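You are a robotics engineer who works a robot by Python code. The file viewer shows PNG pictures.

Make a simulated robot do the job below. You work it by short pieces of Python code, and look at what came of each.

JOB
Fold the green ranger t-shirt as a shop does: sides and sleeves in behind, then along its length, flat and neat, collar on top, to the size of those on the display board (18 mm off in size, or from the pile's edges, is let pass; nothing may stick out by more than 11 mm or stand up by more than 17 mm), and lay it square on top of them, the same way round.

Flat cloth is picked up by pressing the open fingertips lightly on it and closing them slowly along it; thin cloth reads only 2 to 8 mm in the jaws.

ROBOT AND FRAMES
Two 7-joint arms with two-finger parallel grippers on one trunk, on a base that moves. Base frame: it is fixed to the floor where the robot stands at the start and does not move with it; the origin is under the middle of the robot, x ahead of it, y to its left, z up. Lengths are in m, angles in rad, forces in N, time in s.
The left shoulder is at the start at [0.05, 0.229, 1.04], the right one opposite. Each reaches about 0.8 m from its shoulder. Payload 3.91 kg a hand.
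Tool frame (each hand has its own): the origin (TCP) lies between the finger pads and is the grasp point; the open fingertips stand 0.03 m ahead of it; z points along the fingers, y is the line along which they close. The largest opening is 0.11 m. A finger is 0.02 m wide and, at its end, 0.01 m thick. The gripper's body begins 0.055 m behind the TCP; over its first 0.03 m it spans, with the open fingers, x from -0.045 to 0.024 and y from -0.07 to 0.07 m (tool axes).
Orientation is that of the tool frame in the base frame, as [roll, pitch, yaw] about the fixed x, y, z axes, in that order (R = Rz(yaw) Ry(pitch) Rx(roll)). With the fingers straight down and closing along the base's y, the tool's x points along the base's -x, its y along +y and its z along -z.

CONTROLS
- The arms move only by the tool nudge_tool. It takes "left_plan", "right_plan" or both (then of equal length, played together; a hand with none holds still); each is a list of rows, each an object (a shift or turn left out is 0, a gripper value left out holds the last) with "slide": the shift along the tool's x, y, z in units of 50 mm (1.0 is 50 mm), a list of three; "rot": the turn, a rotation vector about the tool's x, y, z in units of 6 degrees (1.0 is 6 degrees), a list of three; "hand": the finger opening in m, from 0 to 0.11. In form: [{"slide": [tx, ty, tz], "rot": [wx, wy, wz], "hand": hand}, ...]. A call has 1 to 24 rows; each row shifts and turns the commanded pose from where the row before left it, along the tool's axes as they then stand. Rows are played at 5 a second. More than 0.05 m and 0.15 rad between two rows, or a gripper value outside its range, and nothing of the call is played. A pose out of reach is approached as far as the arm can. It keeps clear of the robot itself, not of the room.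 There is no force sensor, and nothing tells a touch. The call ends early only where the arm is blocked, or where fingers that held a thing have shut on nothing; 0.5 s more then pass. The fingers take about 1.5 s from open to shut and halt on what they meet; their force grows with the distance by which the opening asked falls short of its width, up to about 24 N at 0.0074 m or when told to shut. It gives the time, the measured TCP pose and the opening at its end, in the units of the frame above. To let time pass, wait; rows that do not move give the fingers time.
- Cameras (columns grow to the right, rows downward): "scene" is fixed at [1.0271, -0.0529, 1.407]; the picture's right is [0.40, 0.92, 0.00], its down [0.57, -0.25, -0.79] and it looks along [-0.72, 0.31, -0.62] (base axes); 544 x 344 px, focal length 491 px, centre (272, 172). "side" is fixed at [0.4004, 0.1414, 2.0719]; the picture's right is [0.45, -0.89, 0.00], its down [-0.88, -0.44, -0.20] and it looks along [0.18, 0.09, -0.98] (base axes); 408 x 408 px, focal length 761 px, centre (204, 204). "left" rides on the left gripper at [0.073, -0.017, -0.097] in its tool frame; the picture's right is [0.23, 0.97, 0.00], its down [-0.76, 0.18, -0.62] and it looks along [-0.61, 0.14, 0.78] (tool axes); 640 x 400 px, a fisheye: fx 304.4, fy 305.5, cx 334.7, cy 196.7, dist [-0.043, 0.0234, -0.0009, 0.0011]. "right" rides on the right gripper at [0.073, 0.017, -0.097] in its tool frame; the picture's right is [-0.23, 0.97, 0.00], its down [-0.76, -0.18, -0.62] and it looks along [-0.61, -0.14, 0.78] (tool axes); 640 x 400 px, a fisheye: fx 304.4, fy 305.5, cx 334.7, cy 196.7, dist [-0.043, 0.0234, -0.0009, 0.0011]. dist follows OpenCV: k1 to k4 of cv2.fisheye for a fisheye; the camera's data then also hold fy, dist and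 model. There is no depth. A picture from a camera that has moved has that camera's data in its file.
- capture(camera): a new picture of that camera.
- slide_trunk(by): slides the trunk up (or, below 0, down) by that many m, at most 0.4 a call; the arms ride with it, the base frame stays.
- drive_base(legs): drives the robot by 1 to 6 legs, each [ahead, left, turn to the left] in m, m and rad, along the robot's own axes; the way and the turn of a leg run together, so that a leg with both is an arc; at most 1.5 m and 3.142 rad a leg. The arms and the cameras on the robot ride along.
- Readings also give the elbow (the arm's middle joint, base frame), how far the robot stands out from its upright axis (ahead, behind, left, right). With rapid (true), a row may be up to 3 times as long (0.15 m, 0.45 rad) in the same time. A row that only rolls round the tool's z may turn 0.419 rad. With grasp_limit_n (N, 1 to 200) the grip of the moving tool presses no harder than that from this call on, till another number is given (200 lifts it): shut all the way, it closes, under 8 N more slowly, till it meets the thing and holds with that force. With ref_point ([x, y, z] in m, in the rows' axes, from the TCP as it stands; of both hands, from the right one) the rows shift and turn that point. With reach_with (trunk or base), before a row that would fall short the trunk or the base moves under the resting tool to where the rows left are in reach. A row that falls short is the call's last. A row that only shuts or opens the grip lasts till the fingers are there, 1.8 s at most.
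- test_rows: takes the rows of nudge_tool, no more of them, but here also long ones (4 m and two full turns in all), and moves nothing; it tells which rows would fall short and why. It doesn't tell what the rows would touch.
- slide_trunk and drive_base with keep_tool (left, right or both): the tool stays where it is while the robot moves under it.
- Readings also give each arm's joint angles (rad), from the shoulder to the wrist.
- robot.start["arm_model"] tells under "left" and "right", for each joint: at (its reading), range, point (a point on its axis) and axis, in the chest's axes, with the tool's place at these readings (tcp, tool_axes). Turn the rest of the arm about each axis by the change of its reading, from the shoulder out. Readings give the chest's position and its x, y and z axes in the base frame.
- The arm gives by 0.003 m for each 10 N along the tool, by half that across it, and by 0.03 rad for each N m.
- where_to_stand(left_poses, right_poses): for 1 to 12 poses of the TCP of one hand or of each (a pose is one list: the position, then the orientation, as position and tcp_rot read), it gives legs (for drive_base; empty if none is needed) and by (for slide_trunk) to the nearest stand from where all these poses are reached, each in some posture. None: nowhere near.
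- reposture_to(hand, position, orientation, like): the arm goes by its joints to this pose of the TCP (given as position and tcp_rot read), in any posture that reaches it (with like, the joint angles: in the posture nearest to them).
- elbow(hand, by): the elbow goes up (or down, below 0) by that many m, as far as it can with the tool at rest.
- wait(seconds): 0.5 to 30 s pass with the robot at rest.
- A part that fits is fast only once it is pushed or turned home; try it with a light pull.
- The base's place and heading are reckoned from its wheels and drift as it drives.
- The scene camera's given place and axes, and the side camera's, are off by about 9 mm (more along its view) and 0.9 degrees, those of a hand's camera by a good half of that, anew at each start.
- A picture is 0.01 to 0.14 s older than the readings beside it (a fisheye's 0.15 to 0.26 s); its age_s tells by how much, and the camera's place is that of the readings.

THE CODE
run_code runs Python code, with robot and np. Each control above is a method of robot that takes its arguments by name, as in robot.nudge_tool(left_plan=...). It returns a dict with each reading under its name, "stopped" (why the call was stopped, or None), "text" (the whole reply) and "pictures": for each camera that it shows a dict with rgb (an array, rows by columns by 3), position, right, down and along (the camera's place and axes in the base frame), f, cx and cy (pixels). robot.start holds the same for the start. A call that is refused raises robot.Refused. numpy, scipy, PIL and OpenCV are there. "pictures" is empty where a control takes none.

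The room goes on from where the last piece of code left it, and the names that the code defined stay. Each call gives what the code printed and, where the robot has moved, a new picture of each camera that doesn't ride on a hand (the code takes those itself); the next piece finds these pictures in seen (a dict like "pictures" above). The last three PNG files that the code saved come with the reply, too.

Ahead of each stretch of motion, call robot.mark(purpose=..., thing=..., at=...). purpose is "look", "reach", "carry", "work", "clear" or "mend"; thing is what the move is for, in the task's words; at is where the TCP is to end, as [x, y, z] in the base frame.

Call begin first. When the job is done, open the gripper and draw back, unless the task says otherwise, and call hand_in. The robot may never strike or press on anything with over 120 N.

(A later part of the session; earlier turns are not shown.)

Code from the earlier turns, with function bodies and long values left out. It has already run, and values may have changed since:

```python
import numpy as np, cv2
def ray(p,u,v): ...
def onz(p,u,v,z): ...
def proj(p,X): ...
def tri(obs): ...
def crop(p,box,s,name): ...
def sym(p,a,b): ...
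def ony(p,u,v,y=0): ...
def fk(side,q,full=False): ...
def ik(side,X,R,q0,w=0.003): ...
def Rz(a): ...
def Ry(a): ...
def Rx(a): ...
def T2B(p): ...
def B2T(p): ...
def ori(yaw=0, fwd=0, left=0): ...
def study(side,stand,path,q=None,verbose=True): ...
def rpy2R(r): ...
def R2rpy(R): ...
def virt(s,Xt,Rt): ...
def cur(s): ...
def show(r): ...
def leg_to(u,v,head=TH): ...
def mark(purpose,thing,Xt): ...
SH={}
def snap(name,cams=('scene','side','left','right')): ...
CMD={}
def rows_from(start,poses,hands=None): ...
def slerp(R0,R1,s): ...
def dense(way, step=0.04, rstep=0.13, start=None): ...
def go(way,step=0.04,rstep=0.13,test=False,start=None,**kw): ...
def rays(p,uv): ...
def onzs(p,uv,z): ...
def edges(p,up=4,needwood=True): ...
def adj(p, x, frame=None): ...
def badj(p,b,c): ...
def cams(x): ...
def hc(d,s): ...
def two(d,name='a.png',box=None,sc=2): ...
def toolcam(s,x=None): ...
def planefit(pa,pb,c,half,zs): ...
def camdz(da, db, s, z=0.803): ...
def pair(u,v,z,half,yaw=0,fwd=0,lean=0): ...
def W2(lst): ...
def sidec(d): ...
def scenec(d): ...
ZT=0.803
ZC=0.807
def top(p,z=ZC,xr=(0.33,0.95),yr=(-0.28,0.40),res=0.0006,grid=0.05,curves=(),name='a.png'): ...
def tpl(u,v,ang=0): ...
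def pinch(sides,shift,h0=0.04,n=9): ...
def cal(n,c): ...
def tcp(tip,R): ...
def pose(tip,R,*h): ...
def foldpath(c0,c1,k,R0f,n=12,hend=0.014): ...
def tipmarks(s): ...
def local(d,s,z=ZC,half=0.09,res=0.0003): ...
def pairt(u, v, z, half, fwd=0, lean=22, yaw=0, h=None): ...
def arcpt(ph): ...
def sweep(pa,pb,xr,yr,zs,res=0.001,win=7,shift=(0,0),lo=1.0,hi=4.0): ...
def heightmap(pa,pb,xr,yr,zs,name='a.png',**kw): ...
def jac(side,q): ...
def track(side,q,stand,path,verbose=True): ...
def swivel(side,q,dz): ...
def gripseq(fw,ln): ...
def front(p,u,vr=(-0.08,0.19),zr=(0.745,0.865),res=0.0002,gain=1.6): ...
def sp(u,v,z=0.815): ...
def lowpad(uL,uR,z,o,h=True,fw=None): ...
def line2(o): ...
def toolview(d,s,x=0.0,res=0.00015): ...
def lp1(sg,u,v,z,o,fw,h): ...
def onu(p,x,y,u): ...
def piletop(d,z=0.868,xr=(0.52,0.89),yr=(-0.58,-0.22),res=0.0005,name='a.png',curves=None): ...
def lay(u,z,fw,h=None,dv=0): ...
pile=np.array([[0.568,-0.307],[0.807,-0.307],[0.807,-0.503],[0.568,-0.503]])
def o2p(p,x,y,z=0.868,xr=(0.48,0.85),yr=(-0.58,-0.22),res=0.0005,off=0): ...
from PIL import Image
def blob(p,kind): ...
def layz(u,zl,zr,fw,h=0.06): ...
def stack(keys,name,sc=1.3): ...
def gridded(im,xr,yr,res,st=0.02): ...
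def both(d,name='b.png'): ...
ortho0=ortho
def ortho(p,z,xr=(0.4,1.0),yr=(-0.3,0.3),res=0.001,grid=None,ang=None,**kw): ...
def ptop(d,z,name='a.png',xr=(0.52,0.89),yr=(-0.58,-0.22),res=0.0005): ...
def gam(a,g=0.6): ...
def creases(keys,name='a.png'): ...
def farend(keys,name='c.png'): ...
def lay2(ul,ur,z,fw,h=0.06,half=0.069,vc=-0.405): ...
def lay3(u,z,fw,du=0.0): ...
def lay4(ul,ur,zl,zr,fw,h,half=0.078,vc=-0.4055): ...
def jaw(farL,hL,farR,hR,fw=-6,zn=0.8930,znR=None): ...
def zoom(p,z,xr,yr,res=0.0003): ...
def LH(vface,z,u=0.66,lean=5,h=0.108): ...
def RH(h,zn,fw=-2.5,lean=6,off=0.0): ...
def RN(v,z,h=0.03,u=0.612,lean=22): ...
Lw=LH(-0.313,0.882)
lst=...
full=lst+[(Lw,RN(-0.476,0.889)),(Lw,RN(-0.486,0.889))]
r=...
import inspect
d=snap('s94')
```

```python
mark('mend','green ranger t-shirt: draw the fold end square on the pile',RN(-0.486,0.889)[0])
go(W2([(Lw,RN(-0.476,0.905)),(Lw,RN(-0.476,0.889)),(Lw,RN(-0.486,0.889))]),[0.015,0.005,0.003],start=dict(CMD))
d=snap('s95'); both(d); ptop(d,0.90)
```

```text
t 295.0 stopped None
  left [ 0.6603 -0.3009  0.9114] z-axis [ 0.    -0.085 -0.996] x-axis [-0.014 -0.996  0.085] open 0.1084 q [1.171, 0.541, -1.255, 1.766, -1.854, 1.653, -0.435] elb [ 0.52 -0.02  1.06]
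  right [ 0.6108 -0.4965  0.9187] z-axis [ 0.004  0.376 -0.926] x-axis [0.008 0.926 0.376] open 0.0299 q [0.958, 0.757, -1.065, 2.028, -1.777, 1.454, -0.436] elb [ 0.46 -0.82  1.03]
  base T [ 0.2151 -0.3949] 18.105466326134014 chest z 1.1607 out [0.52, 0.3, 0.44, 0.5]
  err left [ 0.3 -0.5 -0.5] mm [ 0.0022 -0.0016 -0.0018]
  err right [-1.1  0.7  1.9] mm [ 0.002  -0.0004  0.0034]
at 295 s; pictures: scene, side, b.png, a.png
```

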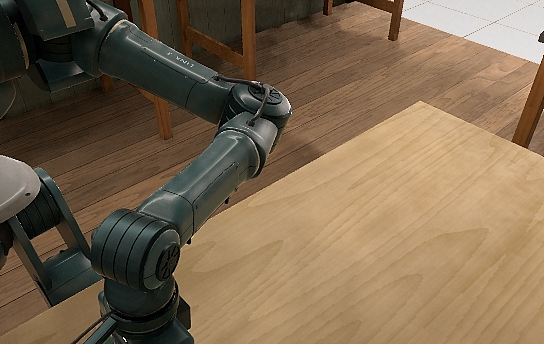

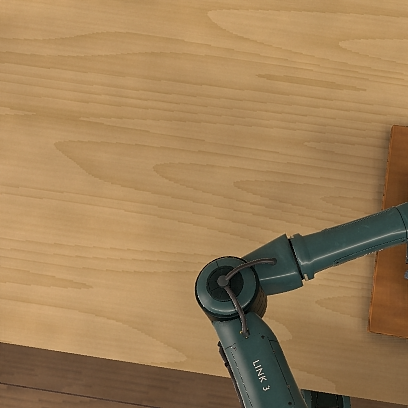

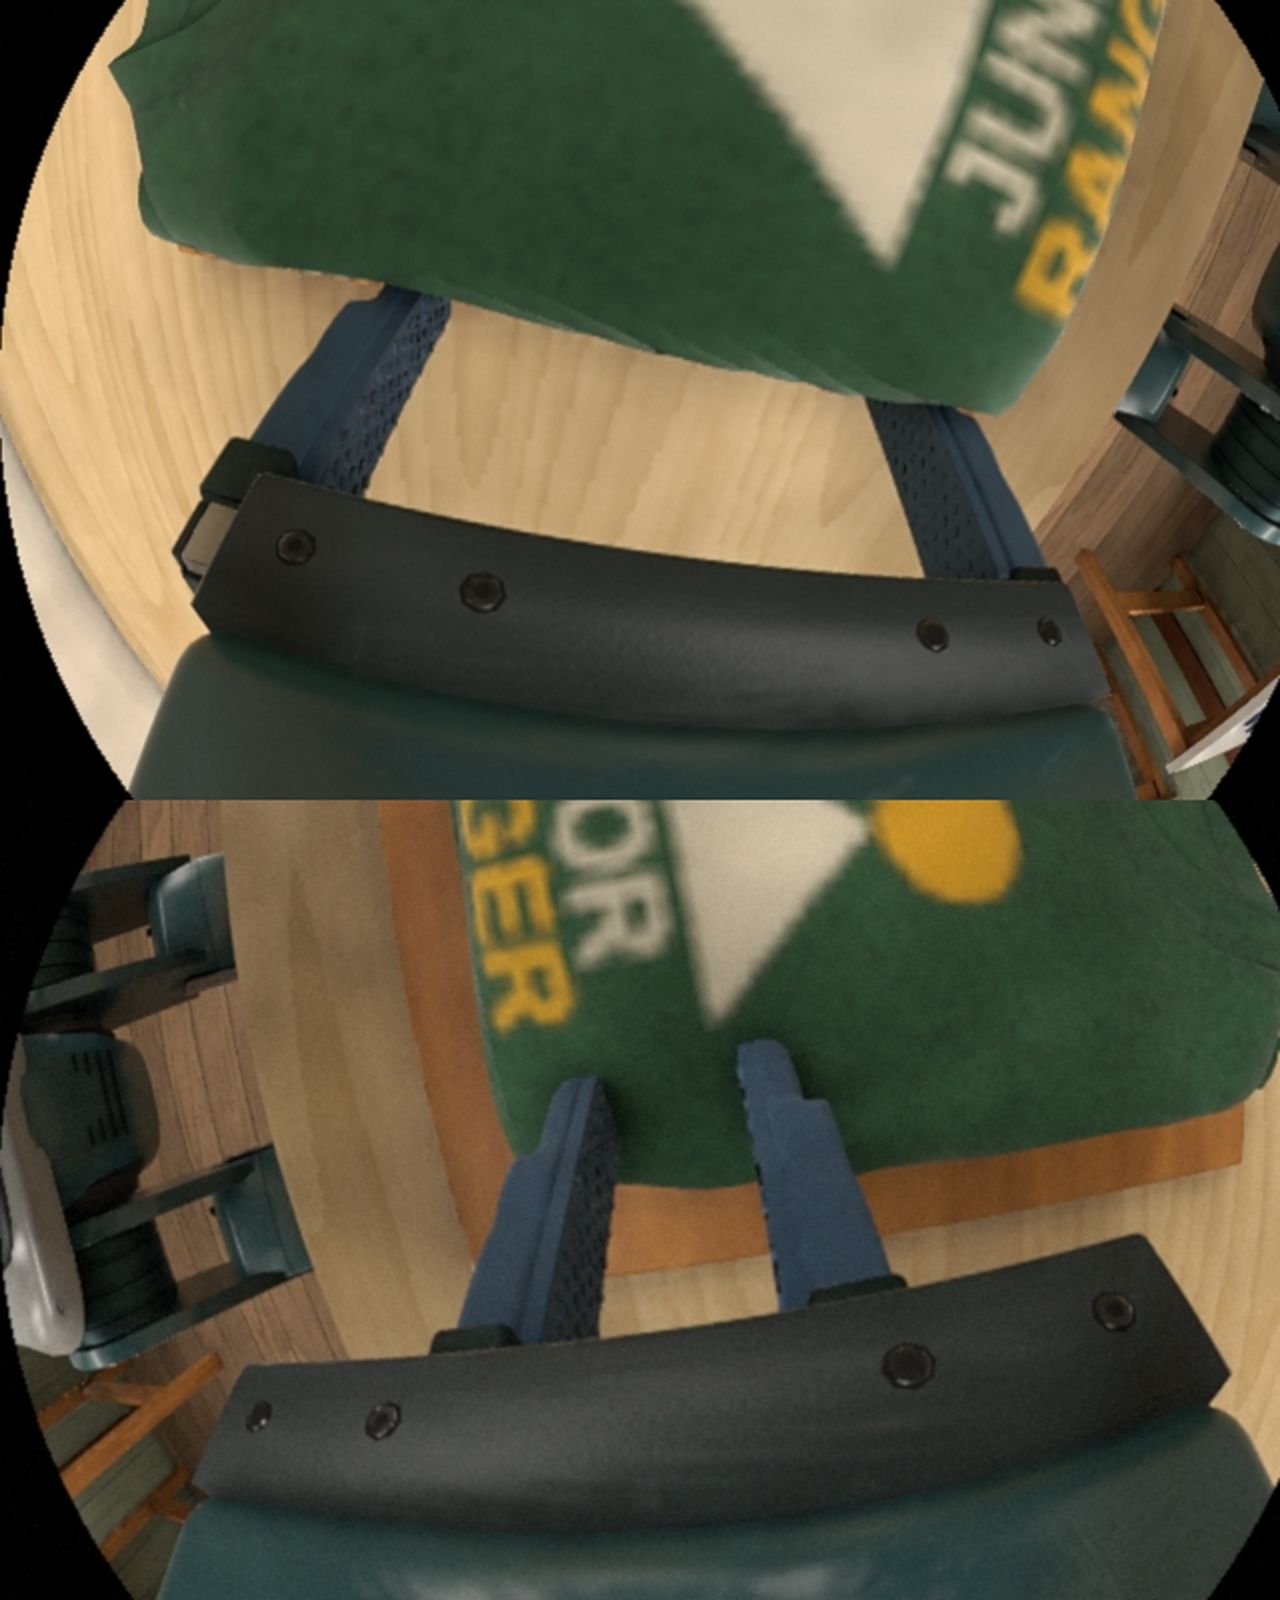

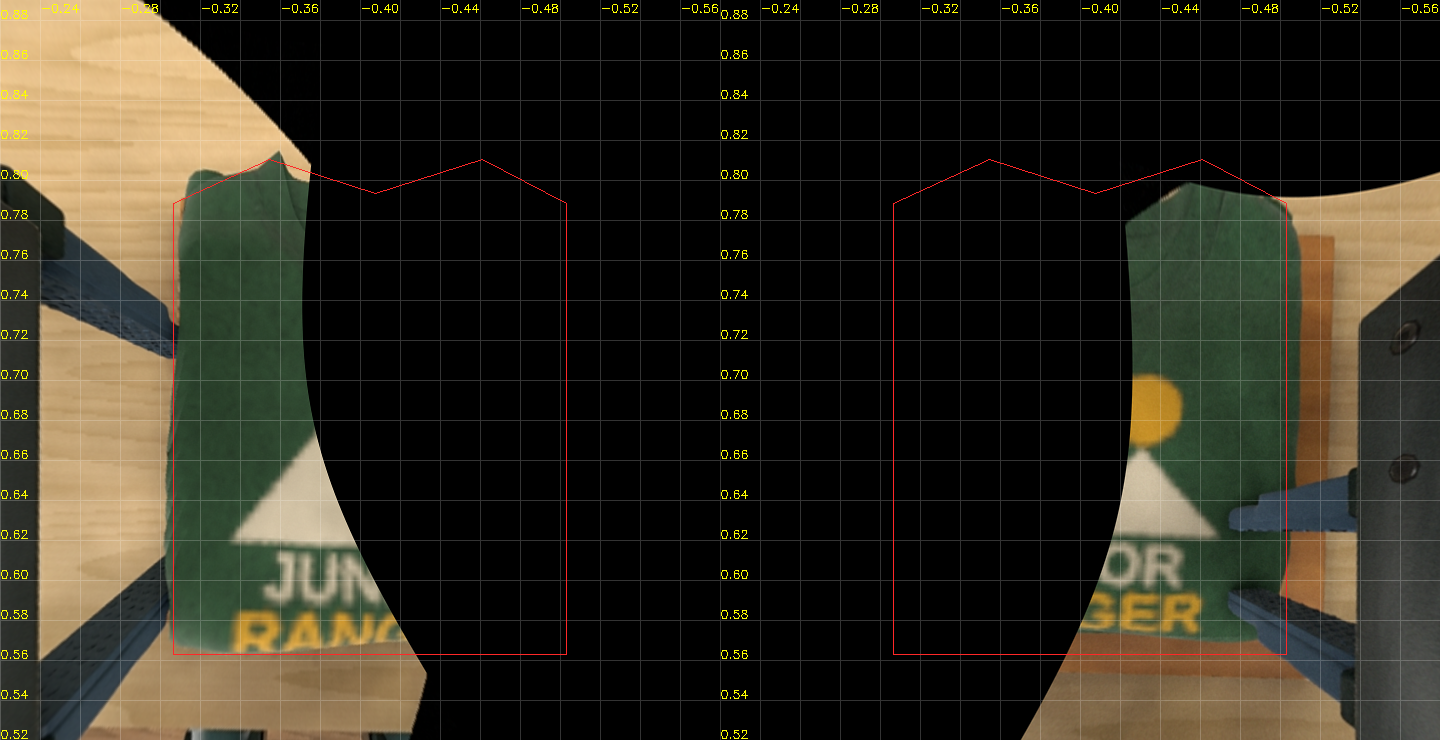

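```python
V=lay2(0.70,0.70,0.995,0,0.05,half=0.0728)
way=W2([(LH(-0.300,0.882),RN(-0.486,0.899)),(LH(-0.288,0.890),RN(-0.486,0.915)),(LH(-0.288,0.935),RN(-0.486,0.945)),V])
go(way,test=True)
```

```text
7 rows; every row is in reach
at 295 s; pictures: scene, side
```

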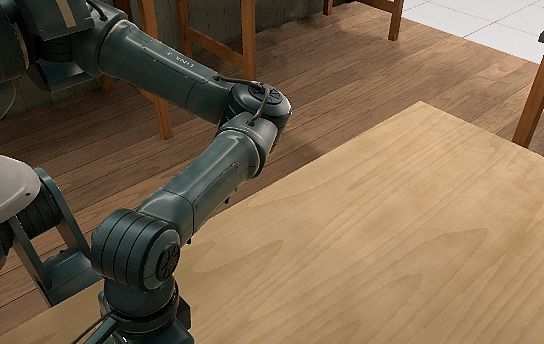

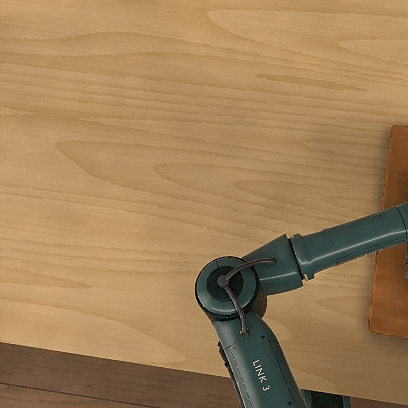

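```python
mark('clear','green ranger t-shirt on the pile',V[1][0])
go(way,[0.005,0.008,0.02,0.03],start=dict(CMD))
d=snap('s96'); both(d); ptop(d,0.90,name='c.png')
Z,C=heightmap(hc(d,'left'),hc(d,'right'),(0.54,0.82),(-0.53,-0.29),np.arange(0.86,0.94,0.001),win=6,lo=1.2,hi=5,name='a.png')
```

```text
t 298.7 stopped None
  left [ 0.7006 -0.3189  1.0203] z-axis [-0.007 -0.453 -0.892] x-axis [-0.011 -0.892  0.453] open 0.05 q [1.236, 0.557, -1.007, 1.648, -1.574, 1.571, -0.576] elb [ 0.53 -0.02  1.08]
  right [ 0.6983 -0.4906  1.0217] z-axis [ 0.006  0.456 -0.89 ] x-axis [0.014 0.89  0.456] open 0.05 q [1.197, 0.606, -0.951, 1.684, -1.58, 1.593, -0.572] elb [ 0.52 -0.79  1.08]
  base T [ 0.2151 -0.3949] 18.105466326134014 chest z 1.1607 out [0.55, 0.3, 0.45, 0.47]
  err left [-0.5 -0.3 -1.4] mm [ 0.0013  0.0014 -0.0006]
  err right [-0.6  0.8 -0. ] mm [ 0.0018  0.0014 -0.0028]
du (np.float32(0.5504614), np.float64(-0.003000000000000001))
at 299 s; pictures: scene, side, b.png, c.png, a.png
```

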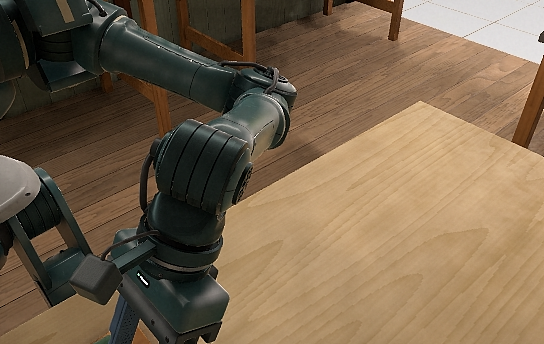

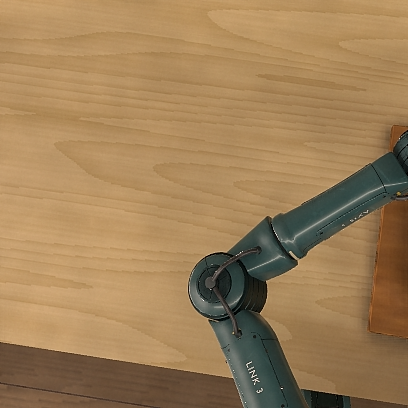

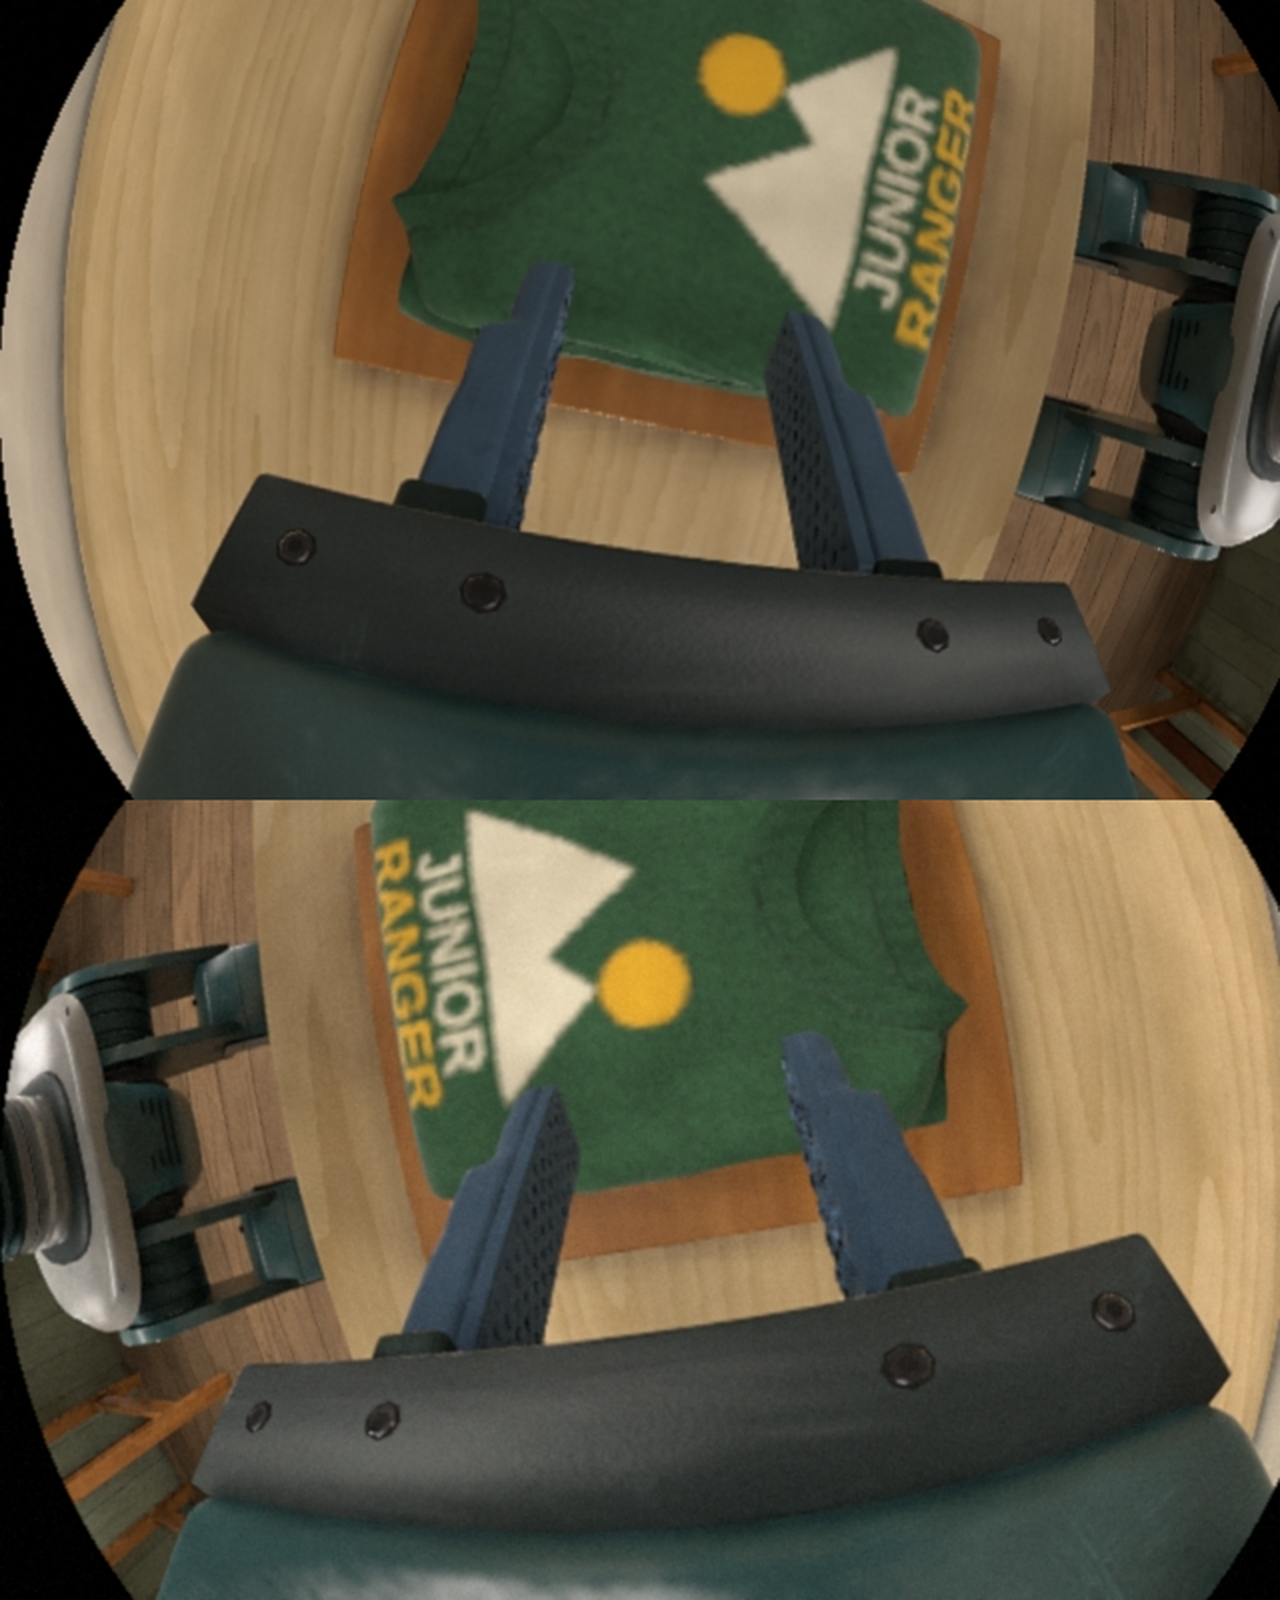

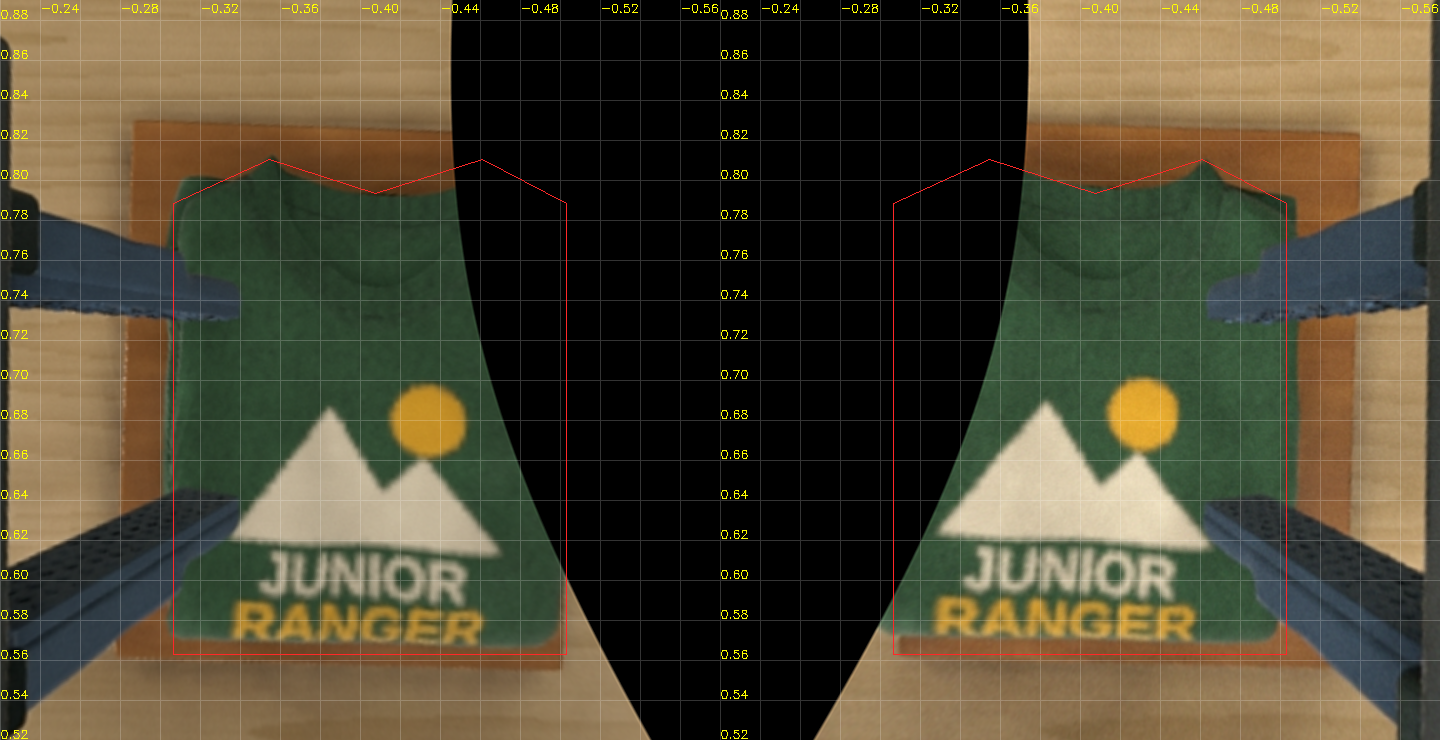

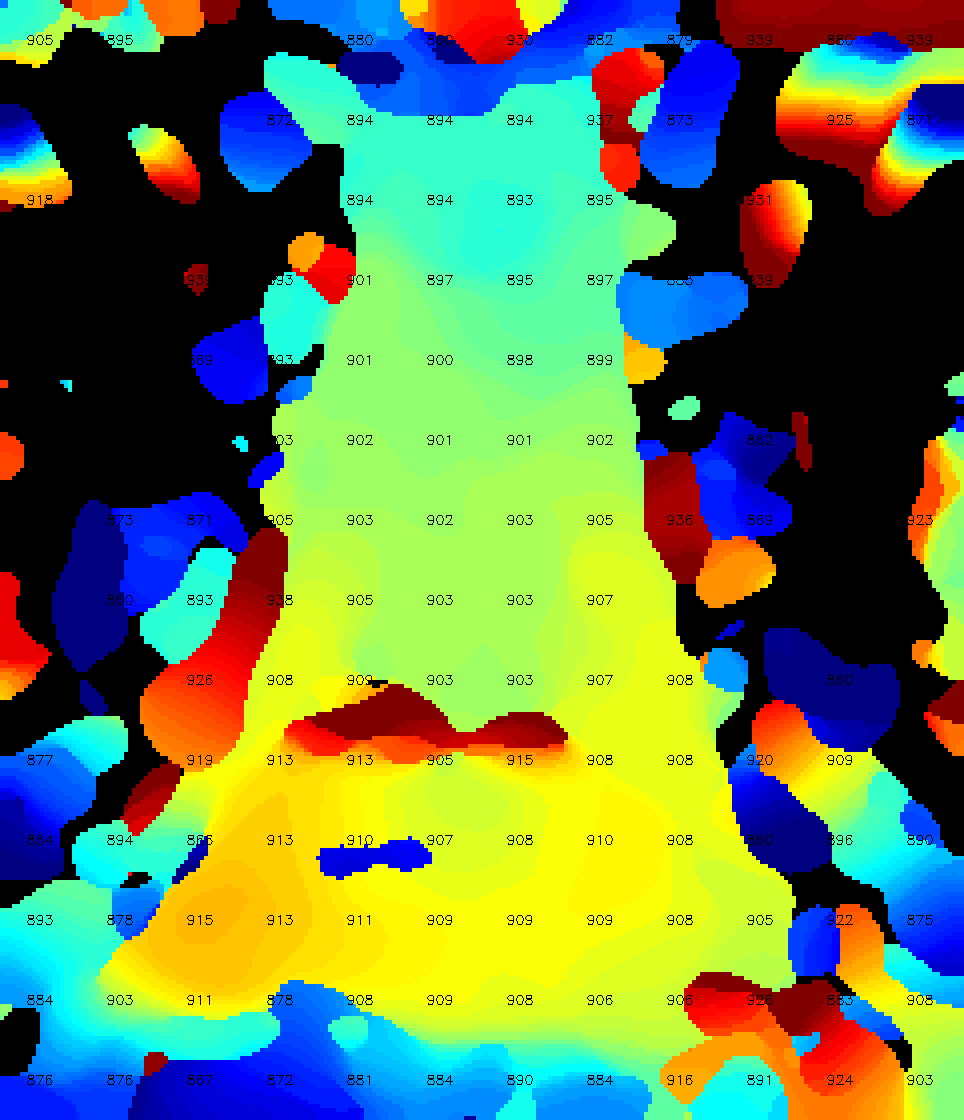

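```python
for k,v in SH.items():
    try:
        pl=B2T(np.array(v['left']['position'])) if 'left' in v else None
        pr=B2T(np.array(v['right']['position'])) if 'right' in v else None
        print(k, None if pl is None else np.round(pl,3), None if pr is None else np.round(pr,3))
    except Exception as e: print(k,'err',e)
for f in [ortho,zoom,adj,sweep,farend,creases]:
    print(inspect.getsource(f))
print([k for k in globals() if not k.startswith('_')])
```

```text
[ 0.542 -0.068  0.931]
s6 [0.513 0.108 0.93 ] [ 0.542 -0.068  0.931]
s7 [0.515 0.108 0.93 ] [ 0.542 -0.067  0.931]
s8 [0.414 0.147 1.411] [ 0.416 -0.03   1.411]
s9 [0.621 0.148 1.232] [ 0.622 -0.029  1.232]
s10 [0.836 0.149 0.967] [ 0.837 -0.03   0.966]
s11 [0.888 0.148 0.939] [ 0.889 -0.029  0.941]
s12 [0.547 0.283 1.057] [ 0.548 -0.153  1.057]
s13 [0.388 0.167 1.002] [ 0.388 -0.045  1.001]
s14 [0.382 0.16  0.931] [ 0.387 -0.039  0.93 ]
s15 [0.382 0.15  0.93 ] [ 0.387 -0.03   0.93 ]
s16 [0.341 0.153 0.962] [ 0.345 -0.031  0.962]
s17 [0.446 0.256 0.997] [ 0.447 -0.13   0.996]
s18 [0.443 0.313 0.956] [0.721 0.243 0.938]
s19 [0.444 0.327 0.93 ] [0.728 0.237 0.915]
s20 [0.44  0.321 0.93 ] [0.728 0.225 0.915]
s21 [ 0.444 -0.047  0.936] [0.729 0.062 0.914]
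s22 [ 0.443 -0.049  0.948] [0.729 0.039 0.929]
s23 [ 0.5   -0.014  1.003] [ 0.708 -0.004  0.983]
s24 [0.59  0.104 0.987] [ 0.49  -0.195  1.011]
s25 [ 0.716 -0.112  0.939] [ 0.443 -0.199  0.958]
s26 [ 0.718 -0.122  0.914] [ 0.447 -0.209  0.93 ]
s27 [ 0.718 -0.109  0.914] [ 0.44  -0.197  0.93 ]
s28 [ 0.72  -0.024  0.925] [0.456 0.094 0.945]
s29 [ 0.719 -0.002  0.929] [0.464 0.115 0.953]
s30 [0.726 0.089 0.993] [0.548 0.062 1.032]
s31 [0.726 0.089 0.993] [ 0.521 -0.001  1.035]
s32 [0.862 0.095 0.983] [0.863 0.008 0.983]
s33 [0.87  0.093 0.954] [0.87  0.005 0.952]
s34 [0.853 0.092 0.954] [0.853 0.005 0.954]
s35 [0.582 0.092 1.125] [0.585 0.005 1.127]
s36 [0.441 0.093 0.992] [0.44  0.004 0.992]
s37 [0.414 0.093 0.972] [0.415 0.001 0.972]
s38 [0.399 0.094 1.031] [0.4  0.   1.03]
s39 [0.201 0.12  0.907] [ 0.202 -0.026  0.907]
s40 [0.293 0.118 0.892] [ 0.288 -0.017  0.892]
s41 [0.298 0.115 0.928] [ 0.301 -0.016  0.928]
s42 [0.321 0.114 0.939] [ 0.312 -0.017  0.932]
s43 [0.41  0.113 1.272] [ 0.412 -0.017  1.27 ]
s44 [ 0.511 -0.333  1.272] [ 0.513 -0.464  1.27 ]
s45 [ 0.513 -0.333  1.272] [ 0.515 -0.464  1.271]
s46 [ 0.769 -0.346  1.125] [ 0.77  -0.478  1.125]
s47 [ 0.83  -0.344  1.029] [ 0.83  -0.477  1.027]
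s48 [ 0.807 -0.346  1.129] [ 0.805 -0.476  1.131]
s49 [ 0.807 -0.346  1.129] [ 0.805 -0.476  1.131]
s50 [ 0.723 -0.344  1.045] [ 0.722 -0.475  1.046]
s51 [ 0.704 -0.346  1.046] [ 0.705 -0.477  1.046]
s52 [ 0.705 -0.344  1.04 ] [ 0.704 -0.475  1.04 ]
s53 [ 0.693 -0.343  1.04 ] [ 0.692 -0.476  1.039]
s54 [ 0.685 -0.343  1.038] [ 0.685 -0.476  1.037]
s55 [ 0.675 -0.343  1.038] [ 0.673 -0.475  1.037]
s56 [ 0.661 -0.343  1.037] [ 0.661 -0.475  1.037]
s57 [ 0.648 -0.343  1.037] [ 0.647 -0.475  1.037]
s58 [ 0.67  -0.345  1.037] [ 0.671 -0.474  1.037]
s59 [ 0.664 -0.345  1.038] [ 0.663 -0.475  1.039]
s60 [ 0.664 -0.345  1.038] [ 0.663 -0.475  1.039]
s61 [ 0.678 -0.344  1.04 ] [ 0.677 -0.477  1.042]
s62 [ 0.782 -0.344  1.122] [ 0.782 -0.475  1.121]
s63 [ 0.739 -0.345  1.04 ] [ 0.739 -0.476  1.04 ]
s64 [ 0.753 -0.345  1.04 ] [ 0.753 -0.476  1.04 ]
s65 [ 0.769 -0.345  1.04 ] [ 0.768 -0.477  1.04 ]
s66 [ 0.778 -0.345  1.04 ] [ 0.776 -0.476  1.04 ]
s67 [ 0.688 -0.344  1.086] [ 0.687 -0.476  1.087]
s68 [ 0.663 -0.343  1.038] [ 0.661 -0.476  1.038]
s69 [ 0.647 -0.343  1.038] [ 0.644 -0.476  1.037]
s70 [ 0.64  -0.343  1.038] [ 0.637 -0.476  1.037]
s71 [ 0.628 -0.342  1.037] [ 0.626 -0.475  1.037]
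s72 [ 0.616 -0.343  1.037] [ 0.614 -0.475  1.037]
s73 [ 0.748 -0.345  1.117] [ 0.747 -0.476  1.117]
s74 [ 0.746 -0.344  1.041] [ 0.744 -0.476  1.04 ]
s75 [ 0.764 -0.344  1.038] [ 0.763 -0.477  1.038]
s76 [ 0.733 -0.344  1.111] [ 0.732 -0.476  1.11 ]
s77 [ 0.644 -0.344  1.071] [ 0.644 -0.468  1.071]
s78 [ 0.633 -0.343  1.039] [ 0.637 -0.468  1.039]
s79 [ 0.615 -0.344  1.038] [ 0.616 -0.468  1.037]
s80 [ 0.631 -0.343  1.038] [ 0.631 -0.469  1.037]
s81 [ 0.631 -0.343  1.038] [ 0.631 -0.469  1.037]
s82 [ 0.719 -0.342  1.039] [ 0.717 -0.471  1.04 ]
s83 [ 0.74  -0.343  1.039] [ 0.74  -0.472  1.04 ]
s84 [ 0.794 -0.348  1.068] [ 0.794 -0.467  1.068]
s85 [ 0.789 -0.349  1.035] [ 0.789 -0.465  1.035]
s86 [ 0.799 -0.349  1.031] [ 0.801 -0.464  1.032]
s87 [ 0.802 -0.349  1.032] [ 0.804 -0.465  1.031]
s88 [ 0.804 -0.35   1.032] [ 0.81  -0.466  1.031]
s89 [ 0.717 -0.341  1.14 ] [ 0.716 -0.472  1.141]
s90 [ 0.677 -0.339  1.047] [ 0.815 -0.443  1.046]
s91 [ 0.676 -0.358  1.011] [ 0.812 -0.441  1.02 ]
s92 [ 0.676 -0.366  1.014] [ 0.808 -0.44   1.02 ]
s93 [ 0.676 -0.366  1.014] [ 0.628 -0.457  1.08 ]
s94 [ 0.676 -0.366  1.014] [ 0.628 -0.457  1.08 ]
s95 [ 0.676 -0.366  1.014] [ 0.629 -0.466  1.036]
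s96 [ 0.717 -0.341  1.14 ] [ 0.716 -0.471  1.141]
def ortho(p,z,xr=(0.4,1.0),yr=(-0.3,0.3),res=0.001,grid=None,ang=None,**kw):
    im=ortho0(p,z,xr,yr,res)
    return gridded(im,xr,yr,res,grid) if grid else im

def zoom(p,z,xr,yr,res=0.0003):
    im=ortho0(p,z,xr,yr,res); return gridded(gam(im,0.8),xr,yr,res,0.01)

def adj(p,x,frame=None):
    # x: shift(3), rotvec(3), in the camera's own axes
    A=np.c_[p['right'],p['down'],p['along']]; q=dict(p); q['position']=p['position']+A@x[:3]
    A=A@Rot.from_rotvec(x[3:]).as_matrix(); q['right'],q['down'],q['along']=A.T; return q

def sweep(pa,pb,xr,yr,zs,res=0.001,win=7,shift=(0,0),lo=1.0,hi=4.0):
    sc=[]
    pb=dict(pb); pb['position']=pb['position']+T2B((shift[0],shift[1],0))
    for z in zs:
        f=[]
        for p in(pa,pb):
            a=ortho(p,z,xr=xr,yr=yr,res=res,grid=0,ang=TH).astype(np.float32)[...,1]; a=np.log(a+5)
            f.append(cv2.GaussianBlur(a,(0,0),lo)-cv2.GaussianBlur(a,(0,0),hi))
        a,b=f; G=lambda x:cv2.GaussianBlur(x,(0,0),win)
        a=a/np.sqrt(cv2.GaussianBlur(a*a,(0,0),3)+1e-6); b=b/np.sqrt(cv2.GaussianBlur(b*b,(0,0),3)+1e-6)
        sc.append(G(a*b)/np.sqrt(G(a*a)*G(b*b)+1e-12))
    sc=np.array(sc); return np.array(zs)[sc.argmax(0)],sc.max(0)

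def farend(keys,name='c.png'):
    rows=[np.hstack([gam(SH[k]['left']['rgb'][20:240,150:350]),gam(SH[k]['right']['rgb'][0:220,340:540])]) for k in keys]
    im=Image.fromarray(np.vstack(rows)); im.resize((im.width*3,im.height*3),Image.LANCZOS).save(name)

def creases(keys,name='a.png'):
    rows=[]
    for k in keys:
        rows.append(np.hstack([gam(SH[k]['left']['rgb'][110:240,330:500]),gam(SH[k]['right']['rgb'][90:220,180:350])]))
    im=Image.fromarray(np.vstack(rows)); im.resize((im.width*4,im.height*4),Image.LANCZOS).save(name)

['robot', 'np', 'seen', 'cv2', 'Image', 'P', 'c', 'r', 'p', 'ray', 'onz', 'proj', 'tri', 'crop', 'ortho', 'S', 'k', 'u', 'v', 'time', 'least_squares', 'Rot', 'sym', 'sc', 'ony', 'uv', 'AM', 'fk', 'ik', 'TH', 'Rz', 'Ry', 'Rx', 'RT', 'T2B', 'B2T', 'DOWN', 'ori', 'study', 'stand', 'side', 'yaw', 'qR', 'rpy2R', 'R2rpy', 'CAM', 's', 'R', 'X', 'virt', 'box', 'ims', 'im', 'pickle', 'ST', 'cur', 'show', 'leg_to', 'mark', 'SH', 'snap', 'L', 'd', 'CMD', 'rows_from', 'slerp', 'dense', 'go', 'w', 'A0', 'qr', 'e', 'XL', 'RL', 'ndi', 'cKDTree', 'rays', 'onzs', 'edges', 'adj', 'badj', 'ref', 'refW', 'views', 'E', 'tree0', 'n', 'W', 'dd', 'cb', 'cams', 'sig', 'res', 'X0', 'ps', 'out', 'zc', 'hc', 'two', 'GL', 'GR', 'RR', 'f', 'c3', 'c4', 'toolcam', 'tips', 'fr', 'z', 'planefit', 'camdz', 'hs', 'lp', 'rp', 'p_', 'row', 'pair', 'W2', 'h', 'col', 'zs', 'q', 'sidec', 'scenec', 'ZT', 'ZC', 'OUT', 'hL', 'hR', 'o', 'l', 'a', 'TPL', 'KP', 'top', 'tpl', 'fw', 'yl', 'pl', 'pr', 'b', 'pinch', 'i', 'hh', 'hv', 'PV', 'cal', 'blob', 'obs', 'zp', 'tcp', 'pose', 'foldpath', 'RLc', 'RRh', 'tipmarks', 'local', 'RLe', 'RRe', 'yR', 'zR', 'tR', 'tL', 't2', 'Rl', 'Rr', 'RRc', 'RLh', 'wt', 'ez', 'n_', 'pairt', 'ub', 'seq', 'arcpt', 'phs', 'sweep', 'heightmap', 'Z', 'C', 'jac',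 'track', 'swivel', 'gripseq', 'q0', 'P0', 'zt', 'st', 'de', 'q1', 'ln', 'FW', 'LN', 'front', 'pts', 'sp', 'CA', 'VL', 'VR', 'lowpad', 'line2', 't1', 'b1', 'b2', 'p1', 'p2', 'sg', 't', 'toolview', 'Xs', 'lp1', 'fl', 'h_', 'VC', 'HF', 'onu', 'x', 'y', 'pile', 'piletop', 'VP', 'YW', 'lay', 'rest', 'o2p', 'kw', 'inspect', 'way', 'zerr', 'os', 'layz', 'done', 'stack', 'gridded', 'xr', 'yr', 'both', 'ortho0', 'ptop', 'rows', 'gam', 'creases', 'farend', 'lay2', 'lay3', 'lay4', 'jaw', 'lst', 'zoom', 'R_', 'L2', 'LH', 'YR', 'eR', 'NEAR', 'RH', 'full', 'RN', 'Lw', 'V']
at 299 s; pictures: none, as the robot has not moved
```

```python
print(list(SH.keys())[:8])
xr=(0.52,0.86); yr=(-0.55,-0.26)
def oz(k,s,z): 
    return gridded(gam(ortho0(hc(SH[k],s),z,xr,yr,0.0005),0.8),xr,yr,0.0005,0.02)
im=np.vstack([np.hstack([oz('s46','left',0.886),oz('s46','right',0.886),oz('s47','left',0.886)]),np.hstack([oz('s96','left',0.898),oz('s96','right',0.898),oz('s47','right',0.886)])])
Image.fromarray(im).save('a.png')
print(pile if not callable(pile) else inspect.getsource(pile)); print(ZT,ZC)
```

```text
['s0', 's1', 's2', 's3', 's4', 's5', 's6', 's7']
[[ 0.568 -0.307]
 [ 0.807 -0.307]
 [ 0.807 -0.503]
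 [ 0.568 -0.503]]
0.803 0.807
at 299 s; pictures: a.png
```

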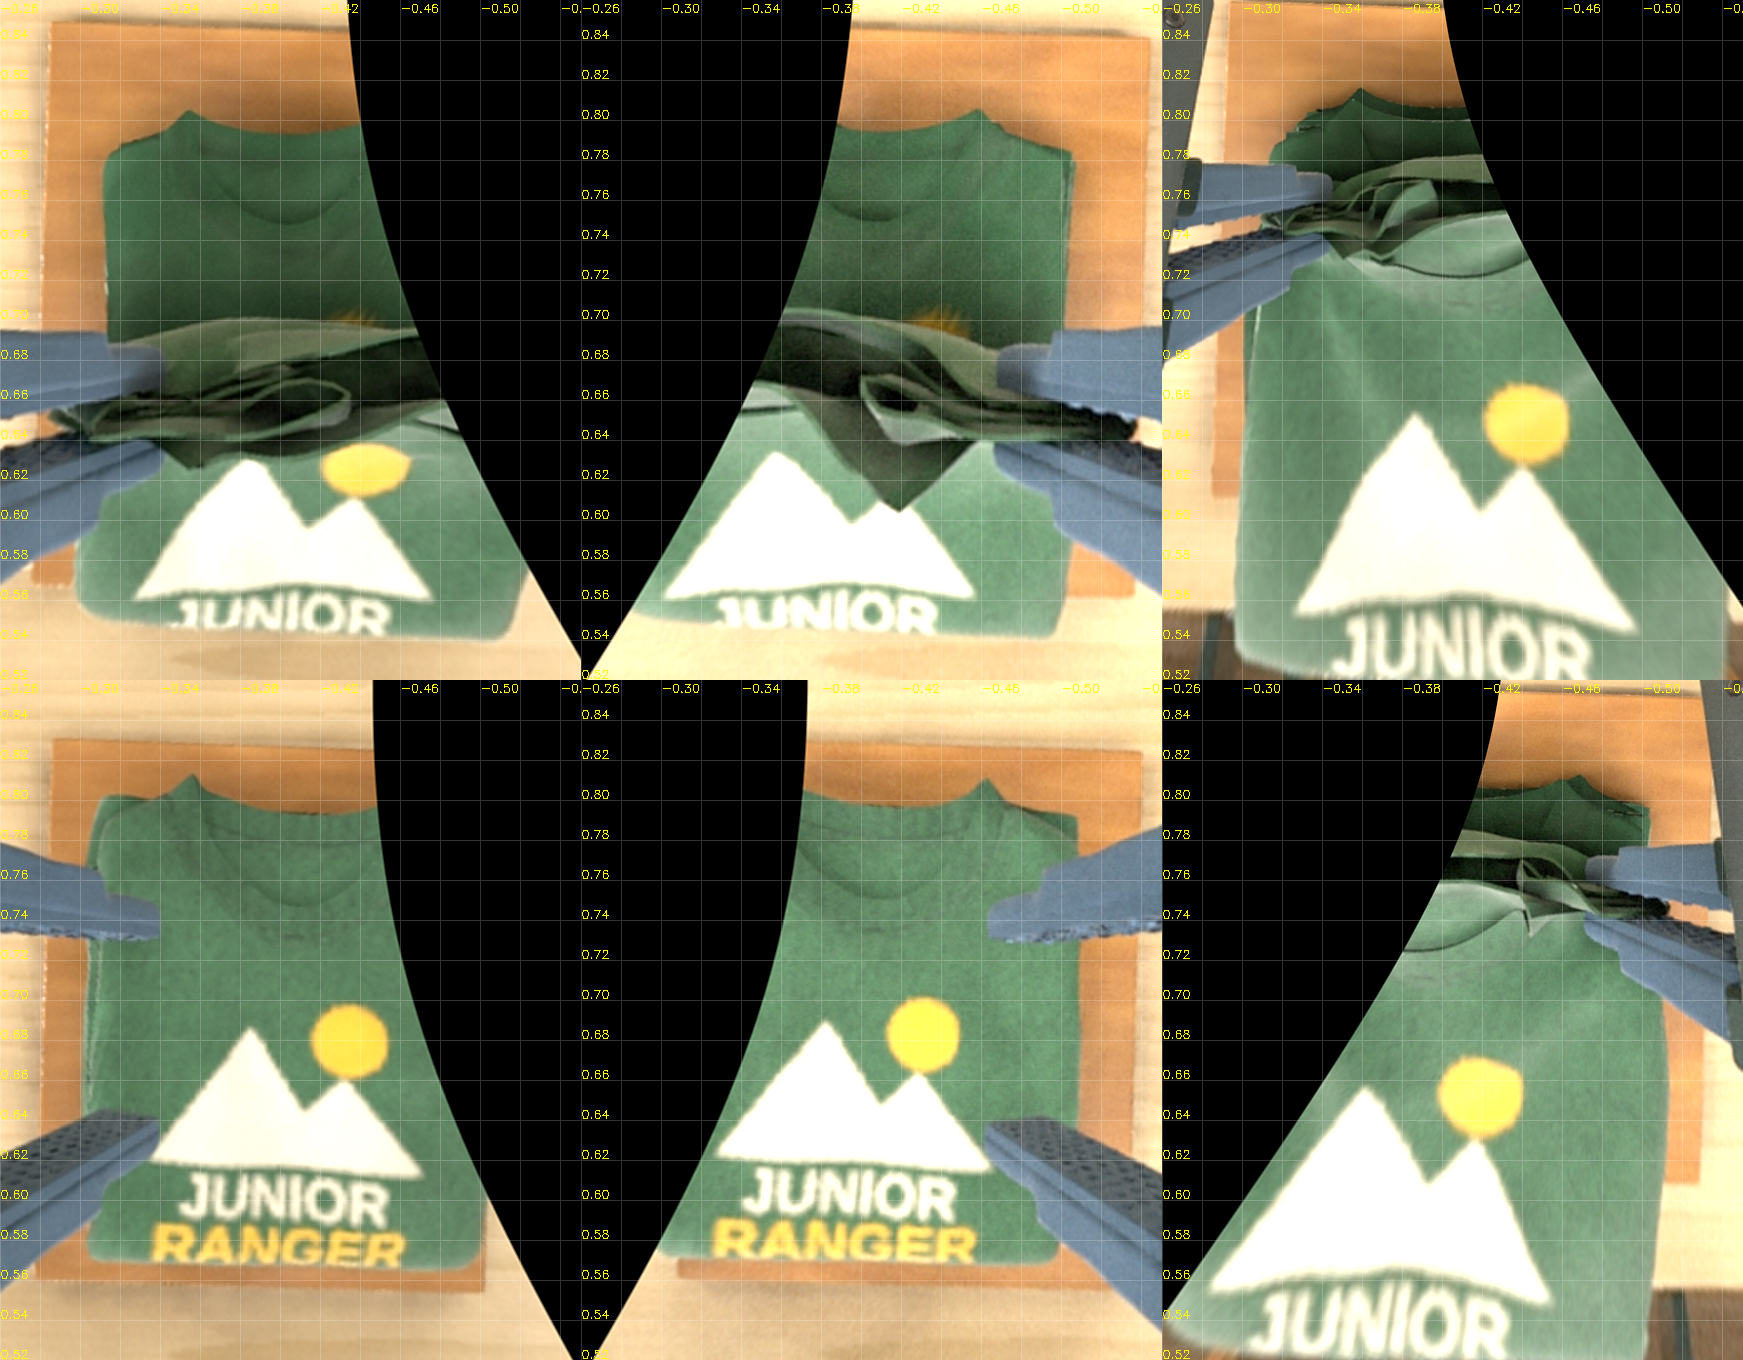

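```python
d=SH['s96']
a=gam(d['left']['rgb'][80:230,180:480],0.7); b=gam(d['right']['rgb'][70:220,195:495],0.7)
im=Image.fromarray(np.vstack([a,b])); im.resize((im.width*5,im.height*5),Image.LANCZOS).save('a.png')
A=zoom(hc(d,'left'),0.897,(0.55,0.83),(-0.38,-0.28),0.00025); B=zoom(hc(d,'right'),0.897,(0.55,0.83),(-0.54,-0.44),0.00025)
Image.fromarray(np.hstack([A,B])).save('c.png')
```

```text
at 299 s; pictures: a.png, c.png
```

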